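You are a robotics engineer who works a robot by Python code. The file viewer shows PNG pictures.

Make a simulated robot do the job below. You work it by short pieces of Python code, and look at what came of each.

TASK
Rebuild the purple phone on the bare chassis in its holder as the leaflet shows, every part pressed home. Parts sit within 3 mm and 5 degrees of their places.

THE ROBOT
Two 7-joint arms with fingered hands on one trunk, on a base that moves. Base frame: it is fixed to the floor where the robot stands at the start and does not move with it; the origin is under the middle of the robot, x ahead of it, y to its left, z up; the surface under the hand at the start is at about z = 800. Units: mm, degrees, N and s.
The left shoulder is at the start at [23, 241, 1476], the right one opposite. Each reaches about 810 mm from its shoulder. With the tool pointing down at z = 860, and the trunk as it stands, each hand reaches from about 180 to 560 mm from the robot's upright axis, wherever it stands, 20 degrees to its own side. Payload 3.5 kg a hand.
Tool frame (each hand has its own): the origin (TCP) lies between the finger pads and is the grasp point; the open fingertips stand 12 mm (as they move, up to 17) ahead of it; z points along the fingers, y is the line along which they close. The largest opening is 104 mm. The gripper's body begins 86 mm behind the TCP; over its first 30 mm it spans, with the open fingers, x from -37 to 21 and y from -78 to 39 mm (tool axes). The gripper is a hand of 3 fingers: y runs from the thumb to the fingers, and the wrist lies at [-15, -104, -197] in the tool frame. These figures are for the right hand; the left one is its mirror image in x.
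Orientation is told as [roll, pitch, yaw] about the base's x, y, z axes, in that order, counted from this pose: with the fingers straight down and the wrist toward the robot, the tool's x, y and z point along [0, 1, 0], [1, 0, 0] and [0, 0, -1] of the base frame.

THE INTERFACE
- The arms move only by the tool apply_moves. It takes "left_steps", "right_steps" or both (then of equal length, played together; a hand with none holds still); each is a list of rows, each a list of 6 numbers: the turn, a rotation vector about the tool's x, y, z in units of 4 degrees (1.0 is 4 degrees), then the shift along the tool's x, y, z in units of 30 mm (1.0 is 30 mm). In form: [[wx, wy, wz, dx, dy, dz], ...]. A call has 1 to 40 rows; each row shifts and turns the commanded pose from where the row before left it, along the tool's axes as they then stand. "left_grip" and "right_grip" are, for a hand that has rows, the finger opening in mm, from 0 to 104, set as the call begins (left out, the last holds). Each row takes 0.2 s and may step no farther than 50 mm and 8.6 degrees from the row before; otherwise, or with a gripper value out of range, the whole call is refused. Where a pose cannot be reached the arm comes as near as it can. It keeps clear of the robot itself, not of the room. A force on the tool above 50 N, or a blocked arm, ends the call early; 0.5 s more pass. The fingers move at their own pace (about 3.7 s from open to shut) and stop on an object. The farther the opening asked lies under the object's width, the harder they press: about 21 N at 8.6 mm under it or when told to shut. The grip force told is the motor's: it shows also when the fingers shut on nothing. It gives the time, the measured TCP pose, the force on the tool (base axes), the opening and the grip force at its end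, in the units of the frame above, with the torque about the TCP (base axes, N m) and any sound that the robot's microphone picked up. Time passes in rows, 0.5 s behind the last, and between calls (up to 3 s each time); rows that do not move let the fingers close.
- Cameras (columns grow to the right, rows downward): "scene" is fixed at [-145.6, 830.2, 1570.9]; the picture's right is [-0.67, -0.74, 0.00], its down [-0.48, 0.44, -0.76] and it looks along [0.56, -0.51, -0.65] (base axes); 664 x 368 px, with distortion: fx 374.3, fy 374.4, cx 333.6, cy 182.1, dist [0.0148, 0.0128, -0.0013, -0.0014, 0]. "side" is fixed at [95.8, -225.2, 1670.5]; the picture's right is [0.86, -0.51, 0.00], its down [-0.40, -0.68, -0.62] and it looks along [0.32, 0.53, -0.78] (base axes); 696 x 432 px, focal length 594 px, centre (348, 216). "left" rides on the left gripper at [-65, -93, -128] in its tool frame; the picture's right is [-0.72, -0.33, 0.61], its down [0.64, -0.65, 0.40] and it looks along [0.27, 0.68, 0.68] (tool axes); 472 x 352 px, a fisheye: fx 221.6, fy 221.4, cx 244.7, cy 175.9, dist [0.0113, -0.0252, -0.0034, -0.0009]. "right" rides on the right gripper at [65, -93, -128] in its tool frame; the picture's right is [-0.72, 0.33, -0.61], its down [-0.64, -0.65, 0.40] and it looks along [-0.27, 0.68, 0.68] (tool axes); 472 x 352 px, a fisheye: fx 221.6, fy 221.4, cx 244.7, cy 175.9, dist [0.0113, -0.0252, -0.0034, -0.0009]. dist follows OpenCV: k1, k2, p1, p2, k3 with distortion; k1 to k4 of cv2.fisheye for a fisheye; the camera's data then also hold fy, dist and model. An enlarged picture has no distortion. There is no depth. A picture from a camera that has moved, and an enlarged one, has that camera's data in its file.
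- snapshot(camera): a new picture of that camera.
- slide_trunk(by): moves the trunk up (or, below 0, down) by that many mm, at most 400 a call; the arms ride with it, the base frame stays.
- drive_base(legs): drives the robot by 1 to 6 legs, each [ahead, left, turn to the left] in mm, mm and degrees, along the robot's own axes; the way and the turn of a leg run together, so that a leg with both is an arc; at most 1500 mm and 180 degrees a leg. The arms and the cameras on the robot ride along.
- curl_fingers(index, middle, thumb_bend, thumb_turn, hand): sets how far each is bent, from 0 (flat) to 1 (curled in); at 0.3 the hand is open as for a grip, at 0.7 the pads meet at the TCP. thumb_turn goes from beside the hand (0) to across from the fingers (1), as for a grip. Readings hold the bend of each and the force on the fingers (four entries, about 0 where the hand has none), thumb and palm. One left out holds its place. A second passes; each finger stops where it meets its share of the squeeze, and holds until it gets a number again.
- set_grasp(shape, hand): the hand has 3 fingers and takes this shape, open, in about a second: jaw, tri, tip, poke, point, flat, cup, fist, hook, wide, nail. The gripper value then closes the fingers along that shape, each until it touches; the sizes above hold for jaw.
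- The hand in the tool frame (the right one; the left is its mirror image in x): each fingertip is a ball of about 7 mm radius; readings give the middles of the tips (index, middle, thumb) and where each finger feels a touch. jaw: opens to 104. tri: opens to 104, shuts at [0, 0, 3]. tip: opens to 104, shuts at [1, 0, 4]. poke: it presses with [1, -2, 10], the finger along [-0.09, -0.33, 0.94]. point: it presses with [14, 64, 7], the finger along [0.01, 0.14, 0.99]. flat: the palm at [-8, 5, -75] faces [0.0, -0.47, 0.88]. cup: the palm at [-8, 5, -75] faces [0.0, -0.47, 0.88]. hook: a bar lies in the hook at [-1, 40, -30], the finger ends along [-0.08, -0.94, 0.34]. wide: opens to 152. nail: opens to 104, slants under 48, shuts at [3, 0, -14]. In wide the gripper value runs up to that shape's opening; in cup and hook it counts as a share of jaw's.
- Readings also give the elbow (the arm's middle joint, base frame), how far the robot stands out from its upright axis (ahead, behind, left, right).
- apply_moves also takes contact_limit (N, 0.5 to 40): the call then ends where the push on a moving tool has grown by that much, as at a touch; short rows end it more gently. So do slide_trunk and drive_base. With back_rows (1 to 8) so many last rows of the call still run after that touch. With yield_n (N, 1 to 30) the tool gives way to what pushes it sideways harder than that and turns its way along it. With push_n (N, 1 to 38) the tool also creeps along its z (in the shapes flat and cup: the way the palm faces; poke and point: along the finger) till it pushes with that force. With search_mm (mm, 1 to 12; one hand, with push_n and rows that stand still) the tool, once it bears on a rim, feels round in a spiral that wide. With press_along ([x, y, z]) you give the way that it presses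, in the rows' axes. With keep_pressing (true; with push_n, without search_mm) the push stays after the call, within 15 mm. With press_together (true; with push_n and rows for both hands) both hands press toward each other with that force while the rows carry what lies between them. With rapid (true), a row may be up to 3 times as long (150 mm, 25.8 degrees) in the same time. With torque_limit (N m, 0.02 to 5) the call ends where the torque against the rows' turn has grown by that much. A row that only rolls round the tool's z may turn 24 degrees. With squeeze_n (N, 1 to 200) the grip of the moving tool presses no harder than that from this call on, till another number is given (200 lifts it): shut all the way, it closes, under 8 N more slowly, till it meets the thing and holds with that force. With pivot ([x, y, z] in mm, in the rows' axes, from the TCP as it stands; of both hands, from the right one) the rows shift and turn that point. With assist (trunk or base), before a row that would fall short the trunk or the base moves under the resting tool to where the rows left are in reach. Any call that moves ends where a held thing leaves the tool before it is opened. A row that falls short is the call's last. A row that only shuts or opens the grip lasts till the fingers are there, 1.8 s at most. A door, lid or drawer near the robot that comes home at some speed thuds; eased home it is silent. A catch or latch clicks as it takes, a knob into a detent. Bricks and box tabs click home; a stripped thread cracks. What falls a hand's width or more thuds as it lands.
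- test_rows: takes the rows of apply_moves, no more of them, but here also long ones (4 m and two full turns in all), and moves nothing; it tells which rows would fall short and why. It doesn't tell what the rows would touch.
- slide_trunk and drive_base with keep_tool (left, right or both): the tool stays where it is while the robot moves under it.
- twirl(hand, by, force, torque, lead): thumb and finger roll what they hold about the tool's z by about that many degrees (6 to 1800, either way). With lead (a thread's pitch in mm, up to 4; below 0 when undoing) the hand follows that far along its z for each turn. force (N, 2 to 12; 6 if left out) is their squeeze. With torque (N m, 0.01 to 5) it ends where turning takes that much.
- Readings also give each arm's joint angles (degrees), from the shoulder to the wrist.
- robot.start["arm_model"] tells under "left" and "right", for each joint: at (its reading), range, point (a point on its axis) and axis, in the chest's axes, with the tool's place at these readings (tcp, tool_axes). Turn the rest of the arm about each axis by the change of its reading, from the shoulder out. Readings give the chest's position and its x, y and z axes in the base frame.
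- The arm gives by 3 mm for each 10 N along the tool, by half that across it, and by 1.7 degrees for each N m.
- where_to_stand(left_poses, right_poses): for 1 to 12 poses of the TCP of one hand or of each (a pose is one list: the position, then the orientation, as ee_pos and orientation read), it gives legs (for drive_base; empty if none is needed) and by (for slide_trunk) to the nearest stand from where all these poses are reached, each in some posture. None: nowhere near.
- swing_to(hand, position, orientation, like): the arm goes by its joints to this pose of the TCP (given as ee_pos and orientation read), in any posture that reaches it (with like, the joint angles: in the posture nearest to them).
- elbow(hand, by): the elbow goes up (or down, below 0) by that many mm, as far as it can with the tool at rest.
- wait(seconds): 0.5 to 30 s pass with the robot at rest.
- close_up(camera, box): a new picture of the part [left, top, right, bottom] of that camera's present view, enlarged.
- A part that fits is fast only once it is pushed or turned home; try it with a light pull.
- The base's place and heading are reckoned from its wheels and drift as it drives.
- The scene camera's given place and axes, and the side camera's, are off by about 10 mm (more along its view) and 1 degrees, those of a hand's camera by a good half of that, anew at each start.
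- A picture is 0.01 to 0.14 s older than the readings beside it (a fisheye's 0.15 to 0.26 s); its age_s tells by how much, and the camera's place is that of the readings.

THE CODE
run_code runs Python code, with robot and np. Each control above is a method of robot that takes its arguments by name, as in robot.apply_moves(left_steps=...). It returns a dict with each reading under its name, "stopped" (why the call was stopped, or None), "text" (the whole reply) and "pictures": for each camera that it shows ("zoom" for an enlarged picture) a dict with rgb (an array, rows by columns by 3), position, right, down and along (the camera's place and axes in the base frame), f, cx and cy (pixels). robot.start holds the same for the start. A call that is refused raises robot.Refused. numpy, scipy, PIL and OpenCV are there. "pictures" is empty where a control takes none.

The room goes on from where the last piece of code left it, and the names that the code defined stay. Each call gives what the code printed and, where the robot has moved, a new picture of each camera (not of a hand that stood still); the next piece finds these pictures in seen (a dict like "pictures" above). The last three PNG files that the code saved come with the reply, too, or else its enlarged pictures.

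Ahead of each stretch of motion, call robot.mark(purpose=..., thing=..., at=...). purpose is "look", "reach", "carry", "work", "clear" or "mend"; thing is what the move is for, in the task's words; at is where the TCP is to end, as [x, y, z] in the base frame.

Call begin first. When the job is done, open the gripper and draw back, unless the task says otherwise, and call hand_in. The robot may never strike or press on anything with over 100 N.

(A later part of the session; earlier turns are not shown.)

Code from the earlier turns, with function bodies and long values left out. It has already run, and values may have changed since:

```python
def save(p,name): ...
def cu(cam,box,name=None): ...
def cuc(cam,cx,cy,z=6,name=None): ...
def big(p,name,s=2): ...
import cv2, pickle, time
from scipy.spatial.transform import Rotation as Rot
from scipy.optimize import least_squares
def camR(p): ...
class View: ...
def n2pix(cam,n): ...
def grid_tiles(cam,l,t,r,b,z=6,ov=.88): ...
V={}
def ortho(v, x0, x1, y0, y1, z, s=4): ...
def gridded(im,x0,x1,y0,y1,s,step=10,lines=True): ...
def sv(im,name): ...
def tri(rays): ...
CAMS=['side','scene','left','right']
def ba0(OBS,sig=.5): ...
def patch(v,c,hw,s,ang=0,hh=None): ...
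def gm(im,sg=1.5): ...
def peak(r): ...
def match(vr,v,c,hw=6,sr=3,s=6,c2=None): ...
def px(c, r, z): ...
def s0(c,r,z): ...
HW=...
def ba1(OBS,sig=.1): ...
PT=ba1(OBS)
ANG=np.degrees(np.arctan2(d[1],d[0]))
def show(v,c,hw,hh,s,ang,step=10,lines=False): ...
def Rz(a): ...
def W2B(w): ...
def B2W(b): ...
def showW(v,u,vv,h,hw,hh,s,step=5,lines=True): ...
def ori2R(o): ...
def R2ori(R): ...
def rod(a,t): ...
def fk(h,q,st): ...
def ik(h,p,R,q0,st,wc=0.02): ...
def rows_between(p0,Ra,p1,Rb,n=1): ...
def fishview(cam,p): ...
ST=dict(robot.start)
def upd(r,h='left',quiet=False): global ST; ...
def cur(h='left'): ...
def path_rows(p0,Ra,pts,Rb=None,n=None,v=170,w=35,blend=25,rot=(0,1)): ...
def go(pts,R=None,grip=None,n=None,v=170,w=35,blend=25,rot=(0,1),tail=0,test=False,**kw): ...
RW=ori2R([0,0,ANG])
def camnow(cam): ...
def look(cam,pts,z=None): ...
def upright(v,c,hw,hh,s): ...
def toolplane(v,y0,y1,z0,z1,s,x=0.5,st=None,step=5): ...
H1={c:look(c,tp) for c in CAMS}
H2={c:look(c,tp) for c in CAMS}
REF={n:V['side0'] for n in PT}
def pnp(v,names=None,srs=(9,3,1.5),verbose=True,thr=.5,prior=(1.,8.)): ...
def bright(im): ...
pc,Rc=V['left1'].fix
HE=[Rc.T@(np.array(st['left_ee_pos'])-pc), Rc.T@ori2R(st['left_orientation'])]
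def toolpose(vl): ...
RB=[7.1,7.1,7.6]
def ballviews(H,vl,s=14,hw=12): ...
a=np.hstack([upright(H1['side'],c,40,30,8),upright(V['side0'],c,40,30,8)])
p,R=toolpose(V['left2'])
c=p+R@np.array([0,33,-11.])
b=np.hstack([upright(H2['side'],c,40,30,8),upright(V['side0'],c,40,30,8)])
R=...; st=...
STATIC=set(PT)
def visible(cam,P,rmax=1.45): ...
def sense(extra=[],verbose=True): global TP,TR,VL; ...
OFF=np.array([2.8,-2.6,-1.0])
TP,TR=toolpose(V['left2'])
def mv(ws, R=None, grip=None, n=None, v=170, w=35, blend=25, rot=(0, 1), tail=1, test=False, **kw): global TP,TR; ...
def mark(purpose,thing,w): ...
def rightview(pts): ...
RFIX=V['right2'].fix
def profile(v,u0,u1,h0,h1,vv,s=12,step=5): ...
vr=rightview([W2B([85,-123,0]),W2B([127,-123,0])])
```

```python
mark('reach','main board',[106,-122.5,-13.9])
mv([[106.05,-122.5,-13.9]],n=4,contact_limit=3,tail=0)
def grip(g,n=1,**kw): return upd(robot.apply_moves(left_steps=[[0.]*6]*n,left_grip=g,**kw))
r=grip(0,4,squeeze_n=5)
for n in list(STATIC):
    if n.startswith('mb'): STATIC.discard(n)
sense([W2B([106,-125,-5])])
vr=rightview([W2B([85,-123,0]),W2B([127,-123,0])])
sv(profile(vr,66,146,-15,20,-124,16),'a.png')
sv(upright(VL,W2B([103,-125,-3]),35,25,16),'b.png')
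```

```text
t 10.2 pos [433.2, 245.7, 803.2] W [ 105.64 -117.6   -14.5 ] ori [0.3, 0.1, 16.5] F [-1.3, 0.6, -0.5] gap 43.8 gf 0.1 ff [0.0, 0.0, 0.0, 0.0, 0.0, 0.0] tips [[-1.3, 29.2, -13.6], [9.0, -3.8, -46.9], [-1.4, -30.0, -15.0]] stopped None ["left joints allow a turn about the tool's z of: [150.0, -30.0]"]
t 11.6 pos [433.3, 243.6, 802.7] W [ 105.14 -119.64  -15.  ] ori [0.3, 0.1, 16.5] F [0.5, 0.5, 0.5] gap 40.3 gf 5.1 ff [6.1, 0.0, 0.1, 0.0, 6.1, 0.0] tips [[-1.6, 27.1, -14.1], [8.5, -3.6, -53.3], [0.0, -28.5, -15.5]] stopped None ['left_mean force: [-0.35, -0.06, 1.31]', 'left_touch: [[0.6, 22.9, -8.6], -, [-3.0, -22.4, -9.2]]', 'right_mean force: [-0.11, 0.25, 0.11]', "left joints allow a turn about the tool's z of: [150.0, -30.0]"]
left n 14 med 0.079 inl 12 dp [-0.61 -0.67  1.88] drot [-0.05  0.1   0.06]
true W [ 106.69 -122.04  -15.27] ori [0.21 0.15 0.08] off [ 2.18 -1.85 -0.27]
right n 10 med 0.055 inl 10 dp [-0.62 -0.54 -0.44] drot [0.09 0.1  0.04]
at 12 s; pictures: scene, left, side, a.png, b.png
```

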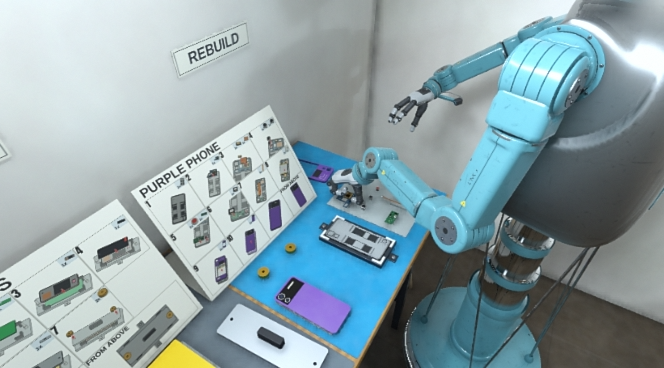

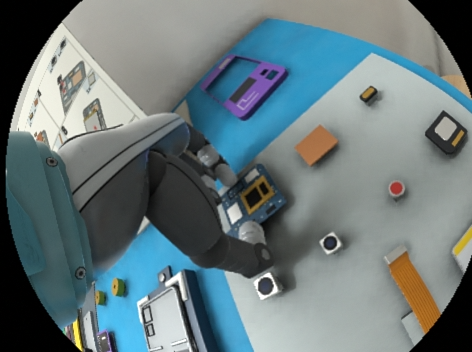

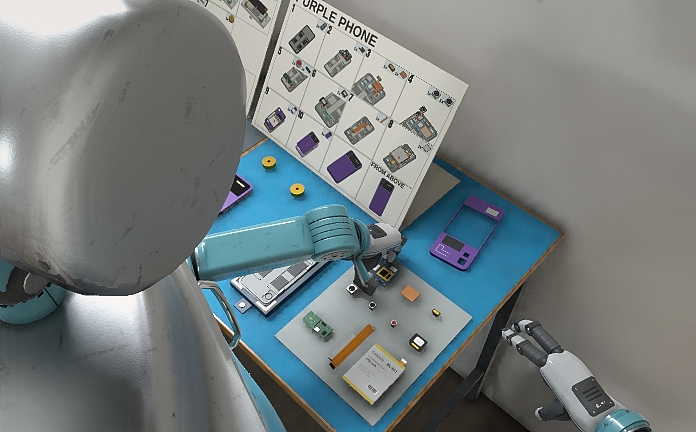

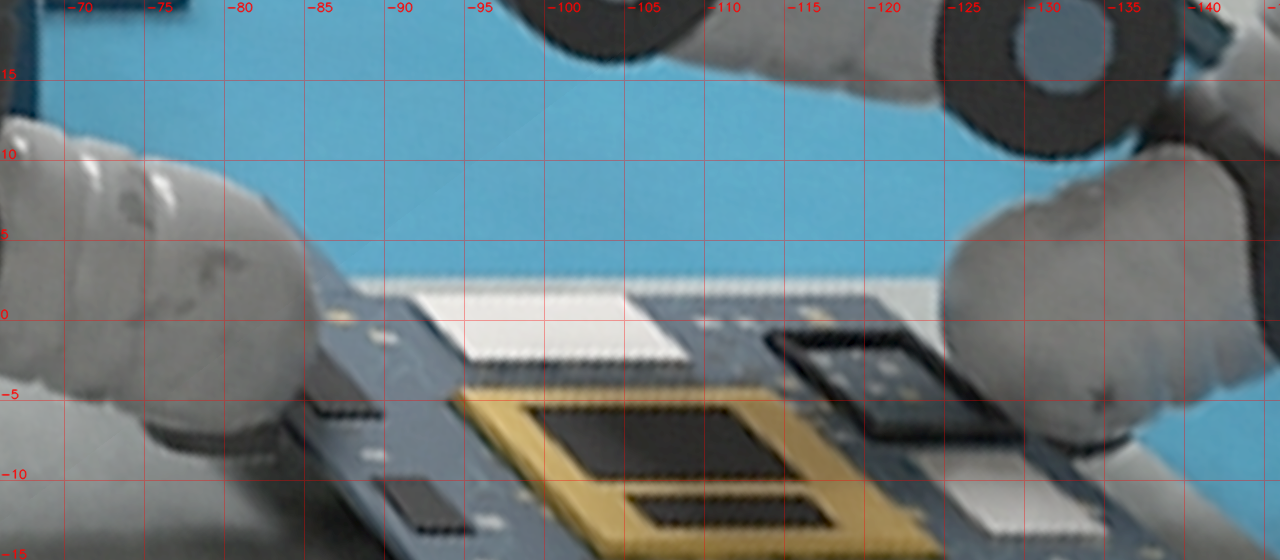

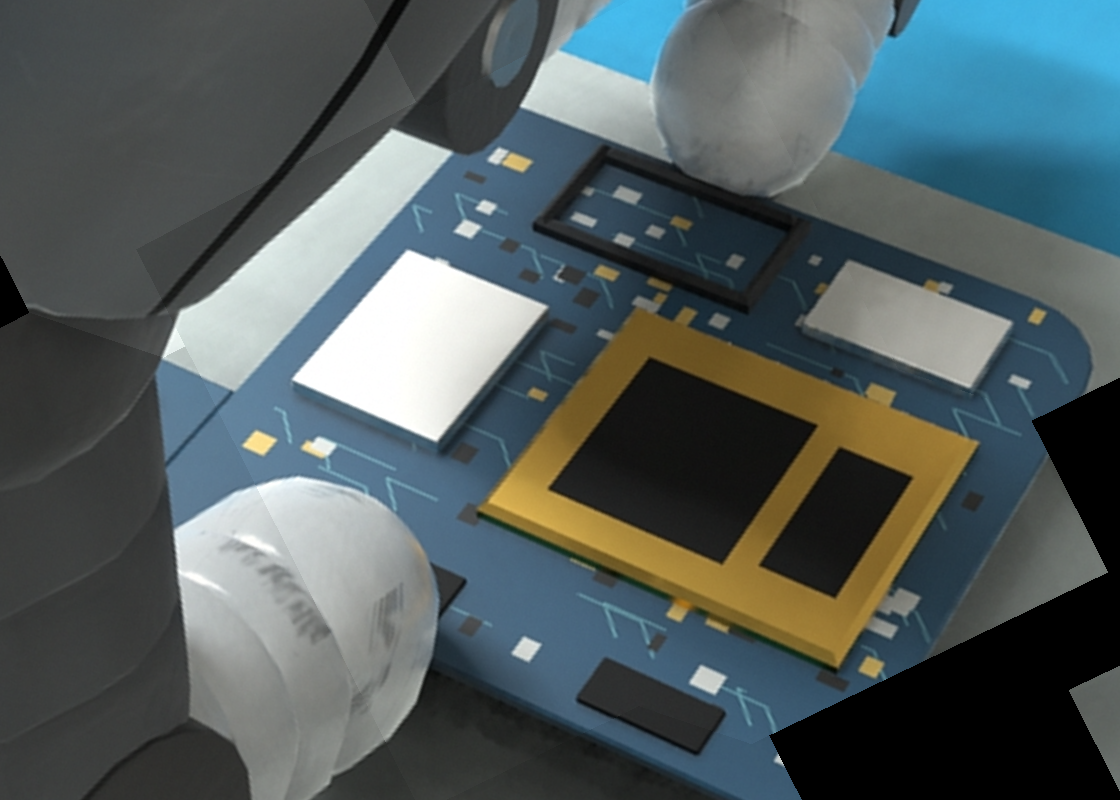

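```python
sv(np.vstack([showW(V[k],55,0,0,40,29,14) for k in ['side0','left1']]),'a.png')
sv(np.vstack([showW(V[k],-63,0,0,40,22,14) for k in ['side0','left0']]),'b.png')
print(B2W(V['left1'].pose()[0]))
```

```text
[   4.09 -180.58  325.98]
at 12 s; pictures: a.png, b.png
```

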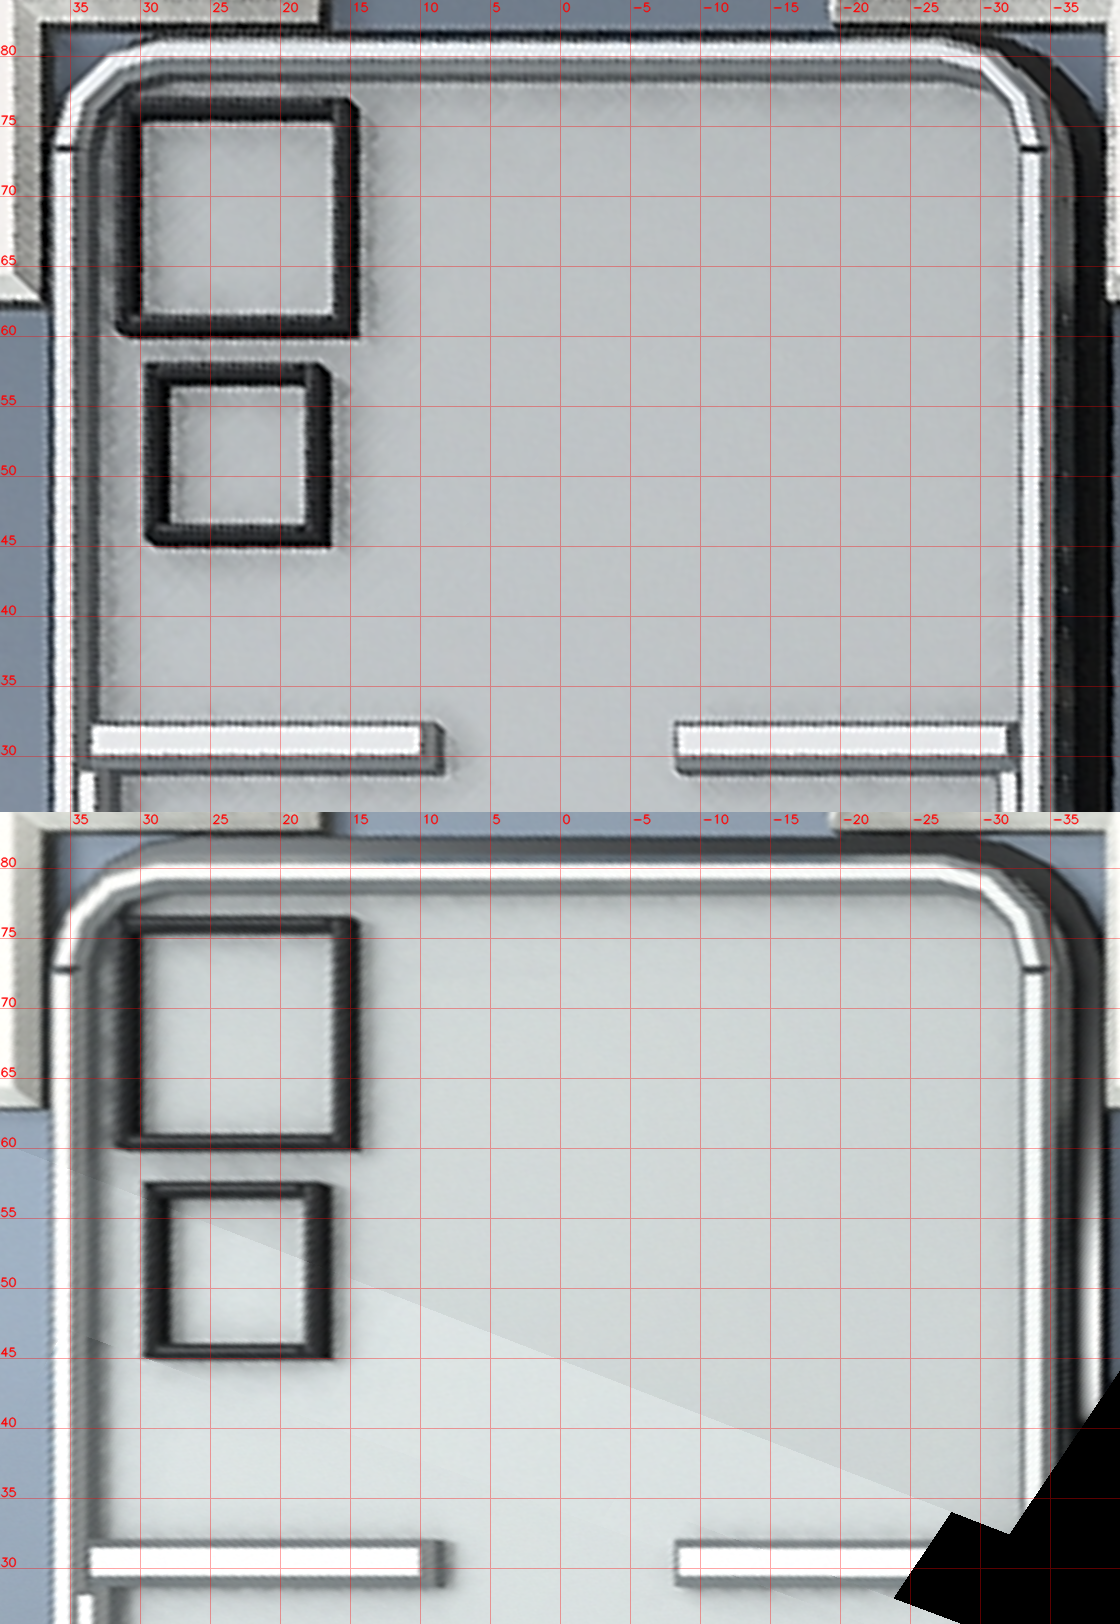

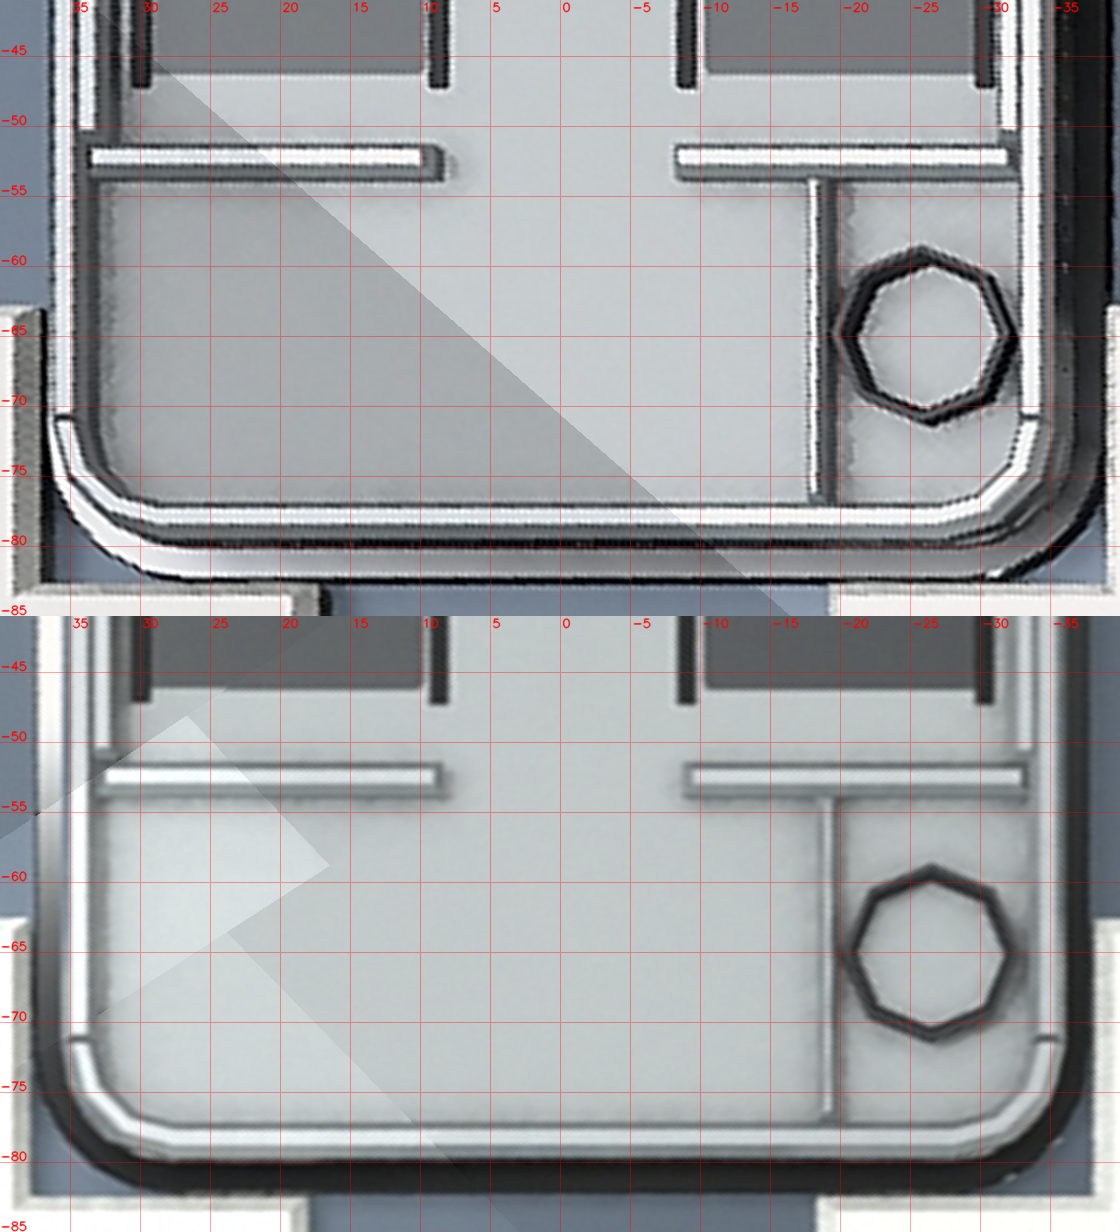

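```python
def addfeat(n,w,hw=5,ref=None,others=None,store=True):
    ref=ref or V['side0']; others=others or [V[k] for k in ['scene0','left0','right0','left1','left2']]
    c=W2B(w); nr=ref.norm(c)
    for it in range(2):
        rays=[ref.ray(nr)]
        for v in others:
            q,m=match(ref,v,c,hw,2.5)
            if q is not None and m>.6: rays.append(v.ray(v.norm(q)))
        if len(rays)<2: print(n,'no match'); return
        c=ref.onz(nr,tri(rays)[2])
    PT[n]=c; HW[n]=hw; REF[n]=ref; return B2W(c),len(rays)
def moved(v,T):
    # the view as seen from the part's original frame; T=(R,t): x -> R x + t
    p,R=v.pose(); u=View(v.cam,v.tiles,v.state); u.fix=(T[0].T@(p-T[1]),T[0].T@R); return u
def partpose(names,views,T,cen,srs=(4,1.5,1),thr=.5,tilt=10):
    cen=W2B(cen)
    for sr in srs:
        ob=[]
        for v in views:
            u=moved(v,T)
            for n in names:
                q,m=match(REF[n],u,PT[n],HW.get(n,6),sr,8)
                if q is not None and m>thr: ob.append((v,n,v.ray(u.norm(q)),m))
        c0=T[0]@cen+T[1]
        def mk(x):
            R=Rot.from_rotvec(np.radians(x[:3])).as_matrix()@T[0]; return R,c0+x[3:]-R@cen
        def res(x):
            R,t=mk(x); return np.r_[np.concatenate([np.cross(d,R@PT[n]+t-p)/(.08 if v.cam=='left' else .15) for v,n,(p,d),m in ob]),x[:3]/tilt,x[3:]/5]
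        s=least_squares(res,np.zeros(6),loss='soft_l1'); s=least_squares(res,s.x,loss='cauchy'); T=mk(s.x)
    e=np.linalg.norm(s.fun[:-6].reshape(-1,3),axis=1)
    eul=Rot.from_matrix(Rz(ANG).T@T[0]@Rz(ANG)).as_euler('xyz',degrees=True)
    print('part centre W',B2W(T[0]@cen+T[1]),'rot(u,v,z)',eul,{c:[int(sum(1 for o,ee in zip(ob,e) if o[0].cam==c and ee<2.5)),sum(1 for o in ob if o[0].cam==c)] for c in CAMS})
    return T
def carry(T,pose0,pose1):
    R=pose1[1]@pose0[1].T; return R@T[0],R@(T[1]-pose0[0])+pose1[0]
I0=(np.eye(3),np.zeros(3))
for n,w in dict(mb7=[120,-110,-5.6],mb8=[93,-111,-5.6],mb9=[88,-147,-5.6],mb10=[123,-122,-5.3],mb11=[123,-147,-5.3]).items(): print(n,addfeat(n,w,4))
MB=['mb%d'%i for i in range(1,12)]; MBC=[105.95,-119.45,-5.6]
T=partpose(MB,[VL,vr],I0,MBC); G0=(TP.copy(),TR.copy()); T0=T
w=B2W(TP); tgt=w+[-50.9,119.2,6.4+7]
mark('carry','main board',tgt)
mv([w+[0,0,32],tgt+[0,0,18],tgt],v=110,blend=18,tail=2)
def allviews(c,ext=[]):
    global VS
    P=[W2B(c)]+[W2B(e) for e in ext]
    sense(P); VS=[VL,look('side',P),look('scene',P),rightview(P)]; return VS
allviews([55,-5,8])
T=partpose(MB,VS,carry(T0,G0,(TP,TR)),MBC)
sv(profile(VS[3],15,95,-8,27,-4,16),'a.png')
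```

```text
mb7 (array([ 119.77, -110.18,   -5.17]), 6)
mb8 (array([  92.78, -111.18,   -5.17]), 6)
mb9 (array([  87.74, -147.2 ,   -5.09]), 6)
mb10 (array([ 122.93, -122.06,   -5.16]), 6)
mb11 (array([ 122.52, -147.33,   -4.42]), 5)
part centre W [ 106.   -119.54   -5.67] rot(u,v,z) [0.02 0.03 0.43] {'side': [0, 0], 'scene': [0, 0], 'left': [8, 8], 'right': [8, 8]}
t 13.0 pos [397.8, 288.4, 834.5] W [ 83.94 -66.56  16.8 ] ori [0.2, 0.0, 16.5] F [0.0, 0.3, -0.4] gap 26.5 gf 0.1 ff [0.0, 0.0, 0.0, 0.0, 0.1, 0.0] tips [[-2.4, 18.9, -13.9], [9.0, -4.3, -48.8], [-2.1, -22.0, -14.6]] stopped stopped in row 6 (left hand): the held thing left the tool; the commanded pose is now the measured one ["left joints allow a turn about the tool's z of: [220.0, -40.0]", 'stopped in row 6 (left hand): the held thing left the tool; the commanded pose is now the measured one']
left n 17 med 0.127 inl 16 dp [-1.63 -0.78  0.9 ] drot [-0.    0.1   0.07]
true W [ 84.72 -70.84  15.93] ori [0.18 0.21 0.07] off [ 1.98 -3.88 -0.87]
right n 11 med 0.041 inl 11 dp [-0.21 -0.41 -0.03] drot [0.03 0.14 0.05]
Traceback (most recent call last):
  File "code29", line 49, in <module>
    T=partpose(MB,VS,carry(T0,G0,(TP,TR)),MBC)
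  File "code29", line 30, in partpose
    s=least_squares(res,np.zeros(6),loss='soft_l1'); s=least_squares(res,s.x,loss='cauchy'); T=mk(s.x)
  File "code29", line 29, in res
    R,t=mk(x); return np.r_[np.concatenate([np.cross(d,R@PT[n]+t-p)/(.08 if v.cam=='left' else .15) for v,n,(p,d),m in ob]),x[:3]/tilt,x[3:]/5]
                            ~~~~~~~~~~~~~~^^^^^^^^^^^^^^^^^^^^^^^^^^^^^^^^^^^^^^^^^^^^^^^^^^^^^^^^^^^^^^^^^^^^^^^^^^^^^^^^^
ValueError: need at least one array to concatenate
at 14 s; pictures: scene, left, side, 309_zoom.png, 310_zoom.png, 311_zoom.png
```

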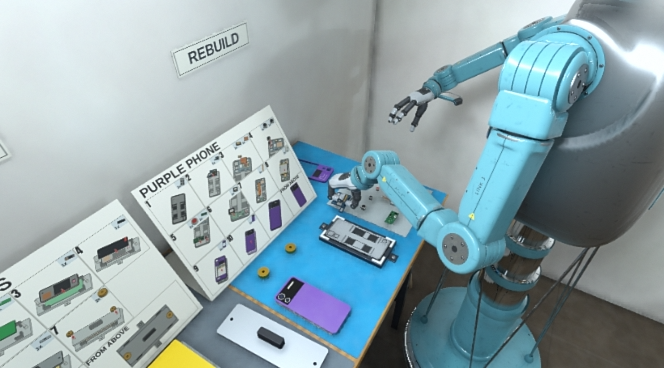

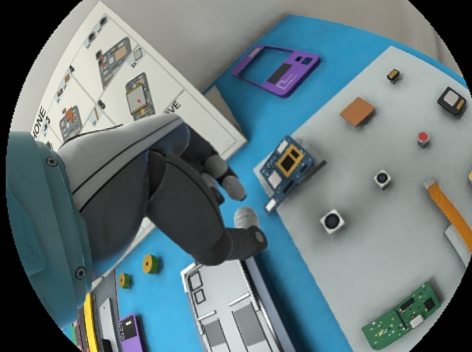

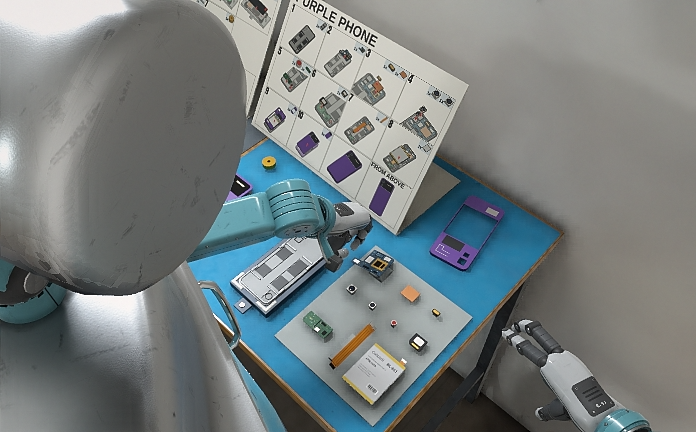

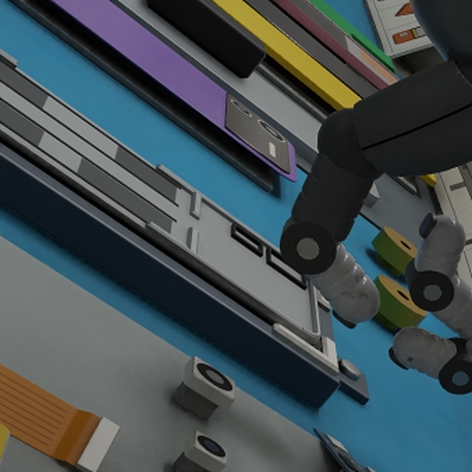

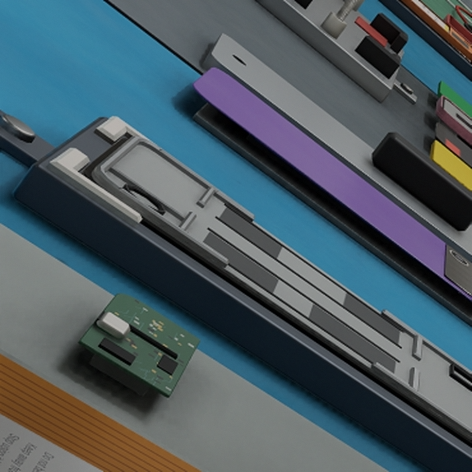

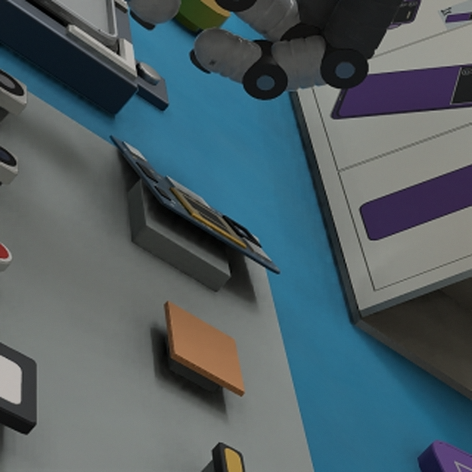

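```python
robot.mark(purpose='mend',thing='main board',at=ST['left_ee_pos'])
r=upd(robot.wait(seconds=0.5))
allviews([106,-120,-5])
sv(np.vstack([np.hstack([upright(v,W2B([108,-120,-5]),45,35,8) for v in VS[:2]]),np.hstack([upright(VS[2],W2B([108,-120,-5]),45,35,8),bright(upright(VS[3],W2B([108,-120,-5]),45,35,8))])]),'a.png')
```

```text
t 14.4 pos [397.9, 288.4, 834.5] W [ 84.03 -66.59  16.8 ] ori [0.3, 0.1, 16.5] F [0.8, -0.9, -1.4] gap 0.0 gf 1.5 ff [0.0, 0.0, 0.0, 0.0, 0.1, 0.0] tips [[-4.5, 4.7, -12.7], [8.6, -3.7, -46.8], [-2.1, -9.0, -15.4]] stopped None ['left_mean force: [0.02, 0.13, 0.21]', 'right_mean force: [0.04, 0.22, -0.25]']
left n 20 med 0.077 inl 20 dp [-1.8  -0.83  0.84] drot [0.04 0.04 0.06]
true W [ 84.78 -70.86  16.04] ori [0.24 0.21 0.09] off [ 1.94 -3.88 -0.76]
right n 12 med 0.079 inl 12 dp [-0.72 -0.42 -0.12] drot [0.04 0.09 0.01]
at 14 s; pictures: scene, left, side, a.png
```

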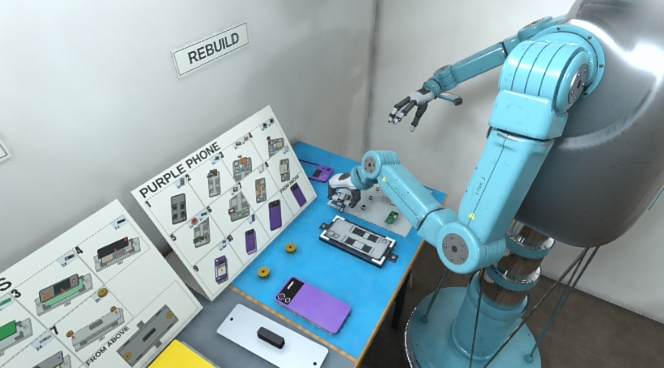

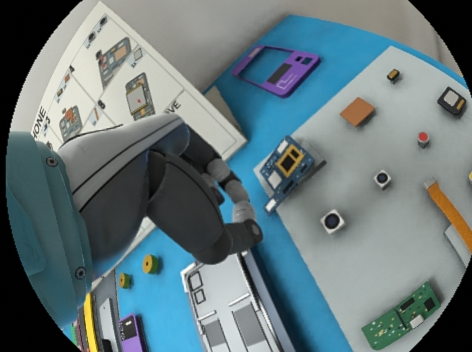

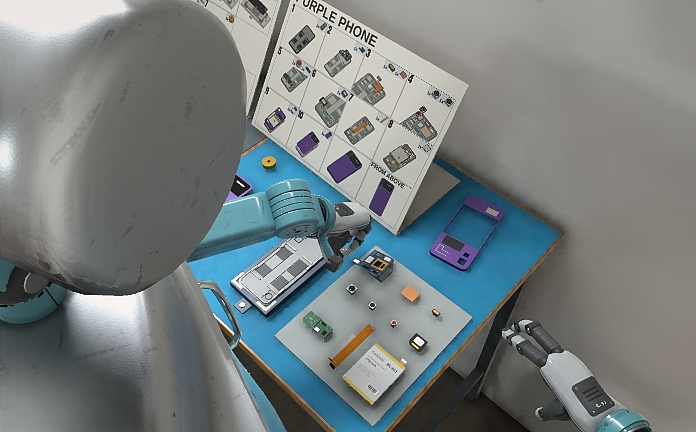

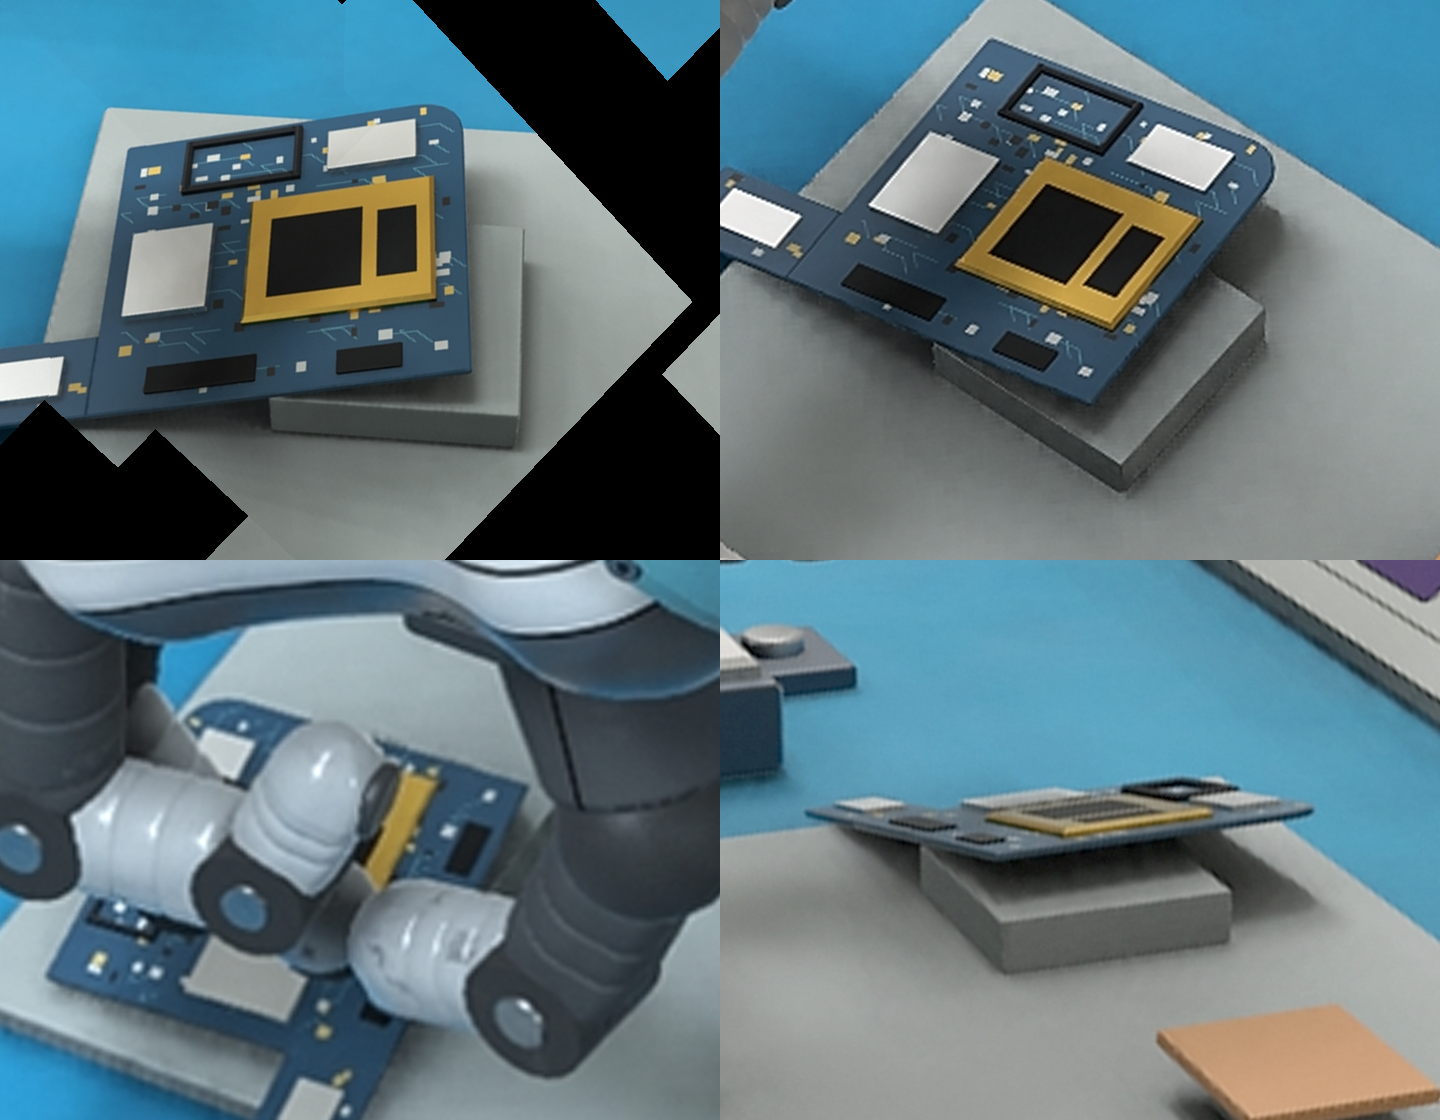

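```python
def upray(v,c,hw,hh,s,x,y):
    p,_=v.pose(); d=np.asarray(c)-p; d/=np.linalg.norm(d); r=np.cross(d,[0,0,1]); r/=np.linalg.norm(r); dn=np.cross(d,r)
    q=np.asarray(c)+((x+.5)/s-hw)*r+((y+.5)/s-hh)*dn; return p,(q-p)/np.linalg.norm(q-p)
def kabsch(A,Bq):
    A,Bq=np.array(A),np.array(Bq); R=Rot.align_vectors(Bq-Bq.mean(0),A-A.mean(0))[0].as_matrix(); return R,Bq.mean(0)-R@A.mean(0)
c=W2B([108,-120,-5]); pp={'mb2':((168,271),(215,182)),'mb4':((372,142),(460,157)),'mb6':((369,358),(306,351)),'mb5':((200,374),(173,291))}
T=kabsch([PT[n] for n in pp],[tri([upray(VS[i],c,45,35,8,*pp[n][i]) for i in (0,1)]) for n in pp])
T=partpose(MB,VS,T,MBC); TB=T
def app(T,w): return B2W(T[0]@W2B(w)+T[1])
for w in [[83.2,-86.6,-6],[128.7,-105.3,-6],[83.2,-125,-6],[83.2,-130,-6],[128.7,-115,-6],[128.7,-120,-6],[128.7,-136,-6]]: print(w,app(T,w))
sv(showW(VS[1],108,-115,-6.4,50,40,10),'a.png')
```

```text
part centre W [ 112.25 -100.65   -7.85] rot(u,v,z) [-12.53   0.86   3.87] {'side': [11, 11], 'scene': [6, 6], 'left': [10, 10], 'right': [1, 1]}
[83.2, -86.6, -6] [ 87.29 -70.29 -15.03]
[128.7, -105.3, -6] [133.97 -85.43 -11.65]
[83.2, -125, -6] [  89.94 -107.68   -6.7 ]
[83.2, -130, -6] [  90.29 -112.55   -5.61]
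[128.7, -115, -6] [134.64 -94.87  -9.55]
[128.7, -120, -6] [134.99 -99.74  -8.46]
[128.7, -136, -6] [ 136.09 -115.32   -4.99]
at 14 s; pictures: a.png
```

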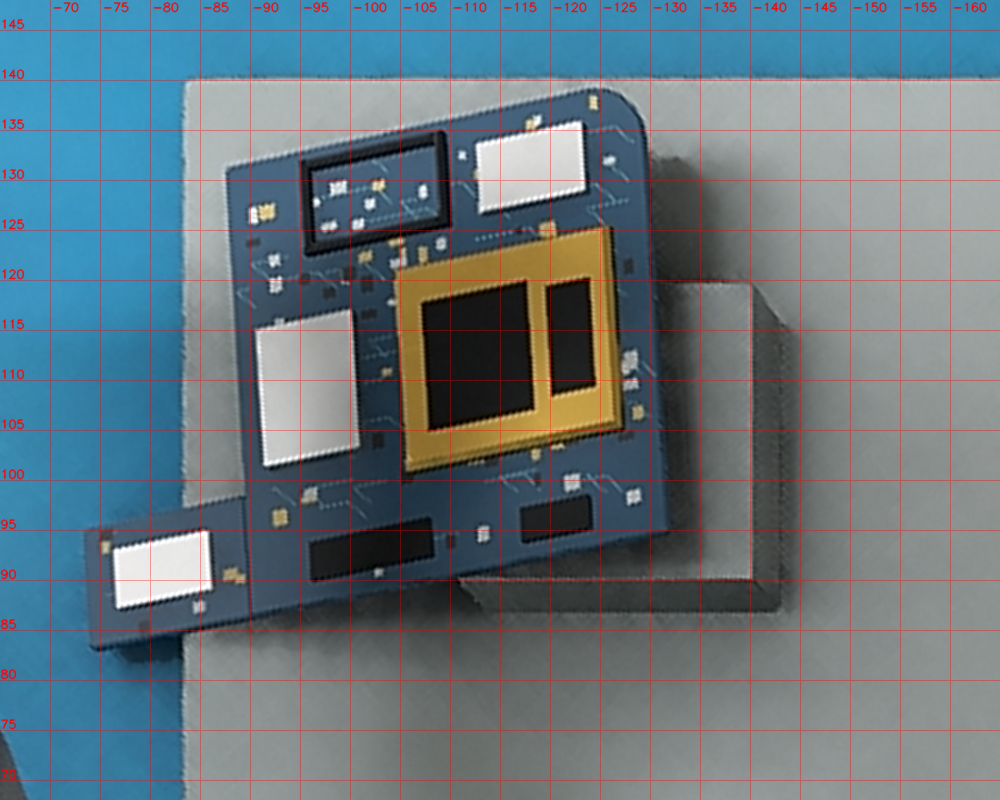

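```python
Rg=TB[0]@RW
gc=app(TB,[105.95,-129.5,-5.6]); nrm=B2W(W2B(gc)-Rg[:,2])-gc
mark('mend','main board',gc+nrm*26)
r=upd(robot.set_grasp(shape='jaw',hand='left'))
mv([B2W(TP)+[5,-5,10],gc+nrm*26],Rg,grip=54,n=8,tail=2)
sense()
```

```text
t 15.3 pos [397.9, 288.3, 834.4] W [ 84.   -66.68  16.7 ] ori [0.3, 0.1, 16.5] F [-0.3, -0.1, -1.0] gap 92.4 gf 0.0 ff [0.0, 0.0, 0.0, 0.0, 0.0, 0.1] tips [[-5.9, 55.1, 4.3], [11.8, 50.5, 5.2], [-1.0, -56.9, 2.3]] stopped None []
t 17.6 pos [434.9, 263.3, 841.0] W [ 112.3  -101.22   23.3 ] ori [-12.6, 0.8, 20.1] F [-0.3, 0.4, 0.8] gap 53.3 gf 0.2 ff [0.1, 0.1, 0.0, 0.0, 0.0, 0.0] tips [[-5.6, 33.8, 3.2], [11.3, 33.5, 4.0], [0.4, -34.1, 3.0]] stopped None ['left_mean force: [0.05, -0.05, -0.13]', 'right_mean force: [-0.27, -0.15, -0.14]', "left joints allow a turn about the tool's z of: [200.0, -40.0]"]
left n 16 med 0.06 inl 16 dp [-1.72 -2.39  0.68] drot [ 0.17 -0.01 -0.06]
true W [ 113.02 -105.21   21.06] ori [-12.53   0.76   3.78] off [ 1.83 -3.61 -2.24]
at 18 s; pictures: scene, left, side, 359_zoom.png, 360_zoom.png, 361_zoom.png
```

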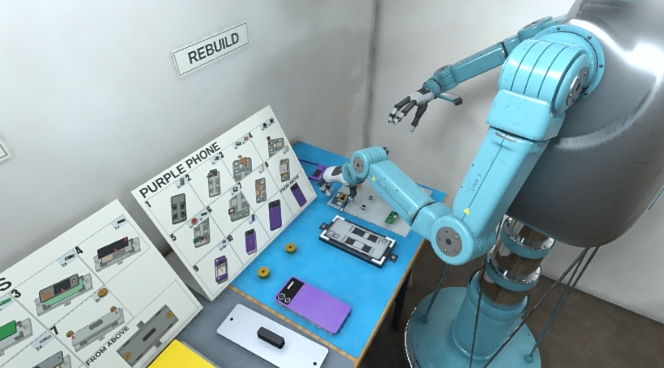

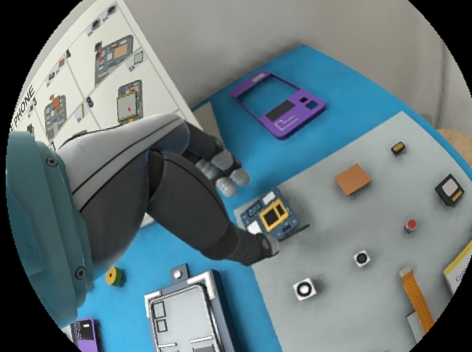

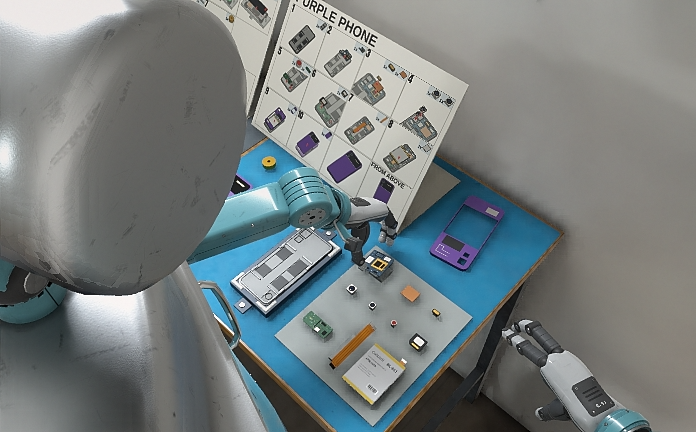

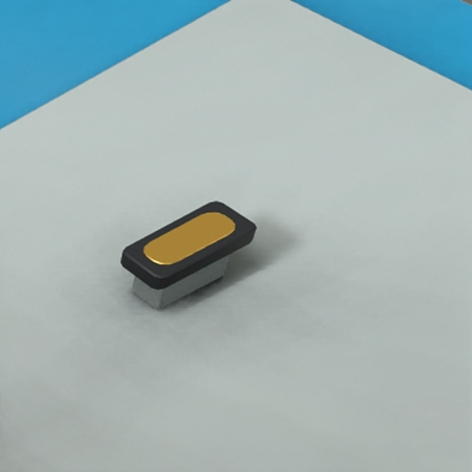

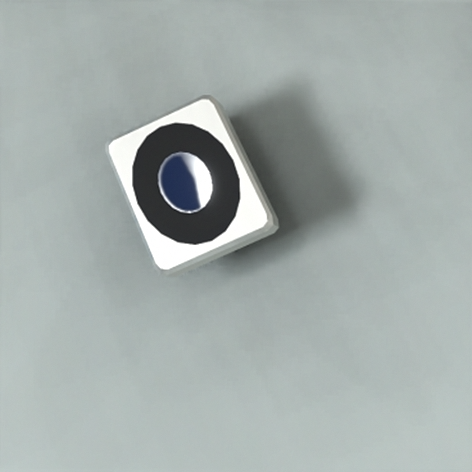

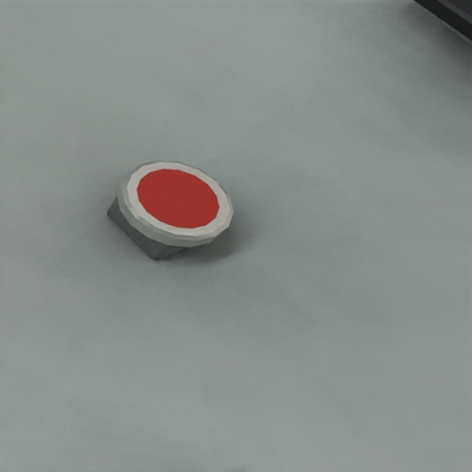

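```python
print(gc+nrm*26)
tips=np.array([[-5.6,29.7,3.2],[11.3,29.5,4.0],[0.4,-30.2,3.0]])
want=np.array([[135.65,-135.6,-5.6+1.0],[135.45,-118.7,-5.6+1.9],[75.75,-129.6,-5.6+1.2]])
Rk,tk=kabsch(tips,[W2B(app(TB,x)) for x in want]); print(B2W(tk),R2ori(Rk),[app(TB,x) for x in want])
mark('mend','main board',B2W(tk))
mv([B2W(tk)],Rk,n=5,tail=2)
sense()
def inpart(T,P): return B2W((np.asarray(P)-T[1])@T[0])
def tipsB(): return TP+np.array(ST['left_fingertips'])@TR.T
print(inpart(TB,tipsB()),B2W(tipsB()))
vr=rightview([W2B([90,-108,0]),W2B([135,-108,0])])
sv(profile(vr,70,155,-18,12,-108,16),'a.png')
```

```text
[ 112.95 -104.79   19.71]
[ 112.97 -110.28   -1.15] [-6.76  0.29 20.58] [array([ 143.  , -114.16,   -3.82]), array([141.63, -97.52,  -6.6 ]), array([  82.83, -112.32,   -4.02])]
t 19.3 pos [434.9, 258.3, 816.8] W [ 110.87 -106.01   -0.9 ] ori [-6.6, -0.1, 20.3] F [0.1, -0.9, 2.3] gap 53.4 gf 0.1 ff [0.0, 2.0, 0.0, 0.1, 0.0, 0.0] tips [[-5.6, 33.8, 3.2], [11.3, 33.5, 4.0], [0.0, -35.2, 3.0]] stopped None ['left_mean force: [0.02, -0.18, 1.97]', 'left_touch: [-, [15.4, 32.9, 11.7], -]', 'right_mean force: [0.12, -0.32, -0.18]', "left joints allow a turn about the tool's z of: [160.0, -30.0]"]
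left n 14 med 0.061 inl 12 dp [-0.58 -0.84  2.16] drot [-0.03  0.14  0.12]
true W [ 113.49 -109.07   -0.73] ori [-6.62 -0.01  3.85] off [ 3.38 -2.18  0.17]
[[ 140.34 -134.64   -3.75]
 [ 140.09 -117.75   -2.81]
 [  71.36 -128.84   -3.99]] [[ 147.61 -112.72   -3.26]
 [ 146.19  -96.08   -6.  ]
 [  78.39 -111.78   -3.72]]
right n 8 med 0.067 inl 8 dp [-0.92 -0.55 -0.47] drot [ 0.09  0.06 -0.  ]
at 19 s; pictures: scene, left, side, a.png
```

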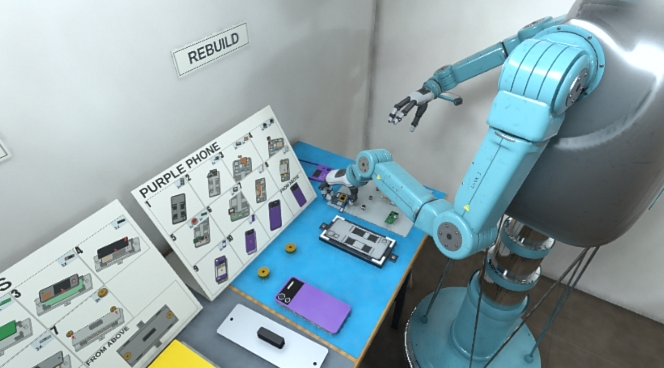

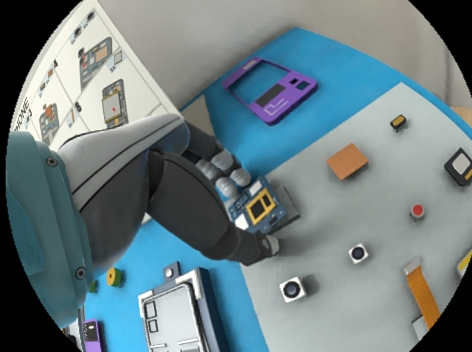

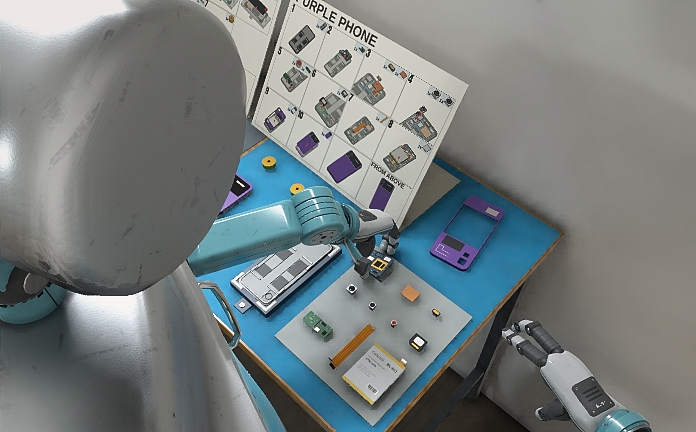

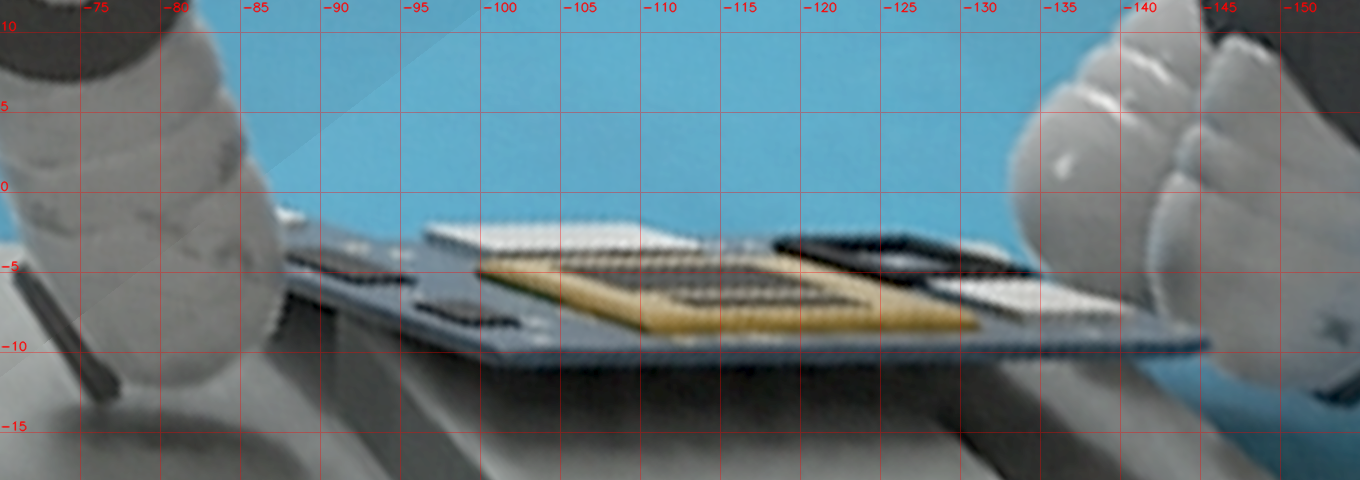

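```python
piv=TP+TR@np.array([15.4,0,11.7]); dR=Rot.from_rotvec(np.radians(2.5)*TR[:,1]).as_matrix()
mv([B2W(piv+dR@(TP-piv))],dR@TR,n=1,tail=0)
r=grip(0,5,squeeze_n=5)
allviews([112,-108,-5])
T=partpose(MB,VS,TB,MBC); G0=(TP.copy(),TR.copy()); T0=T
print(inpart(T,tipsB()))
sv(profile(VS[3],70,155,-18,12,-108,16),'a.png')
```

```text
t 20.1 pos [435.8, 257.7, 816.5] W [ 111.56 -106.85   -1.2 ] ori [-4.1, 0.1, 20.7] F [0.4, 0.3, 0.0] gap 54.0 gf 0.1 ff [0.0, 0.6, 0.0, 0.0, 0.0, 0.0] tips [[-5.6, 33.8, 3.2], [11.7, 35.3, 3.7], [0.0, -35.2, 3.0]] stopped None ['left_touch: [-, [16.5, 32.9, 12.0], -]', "left joints allow a turn about the tool's z of: [160.0, -30.0]"]
t 21.8 pos [434.8, 257.2, 818.3] W [ 110.46 -107.04    0.6 ] ori [-4.4, 0.2, 20.5] F [0.7, 1.1, 1.4] gap 39.6 gf 5.1 ff [3.7, 1.2, 0.0, 0.0, 5.3, 0.1] tips [[-5.9, 27.0, 4.3], [10.4, 25.8, 3.8], [0.2, -29.0, 2.9]] stopped None ['left_mean force: [0.35, 0.47, 1.66]', 'left_touch: [[-6.5, 22.4, 5.8], [11.3, 22.6, 8.2], [-0.2, -23.1, 5.6]]', 'right_mean force: [0.22, 0.07, 0.03]', "left joints allow a turn about the tool's z of: [160.0, -30.0]"]
left n 15 med 0.058 inl 14 dp [-1.07 -0.88  1.85] drot [-0.09  0.16  0.07]
true W [ 112.49 -109.94   -0.1 ] ori [-4.4   0.23  4.1 ] off [ 2.77 -2.2  -0.7 ]
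right n 9 med 0.05 inl 9 dp [-0.64 -0.49 -0.36] drot [0.08 0.09 0.04]
part centre W [ 110.74 -100.4    -7.9 ] rot(u,v,z) [-12.58   0.61   2.84] {'side': [6, 6], 'scene': [9, 9], 'left': [7, 7], 'right': [1, 1]}
[[ 134.3  -135.22   -4.85]
 [ 132.75 -119.18   -2.06]
 [  78.17 -130.5    -3.24]]
at 22 s; pictures: scene, left, side, a.png
```

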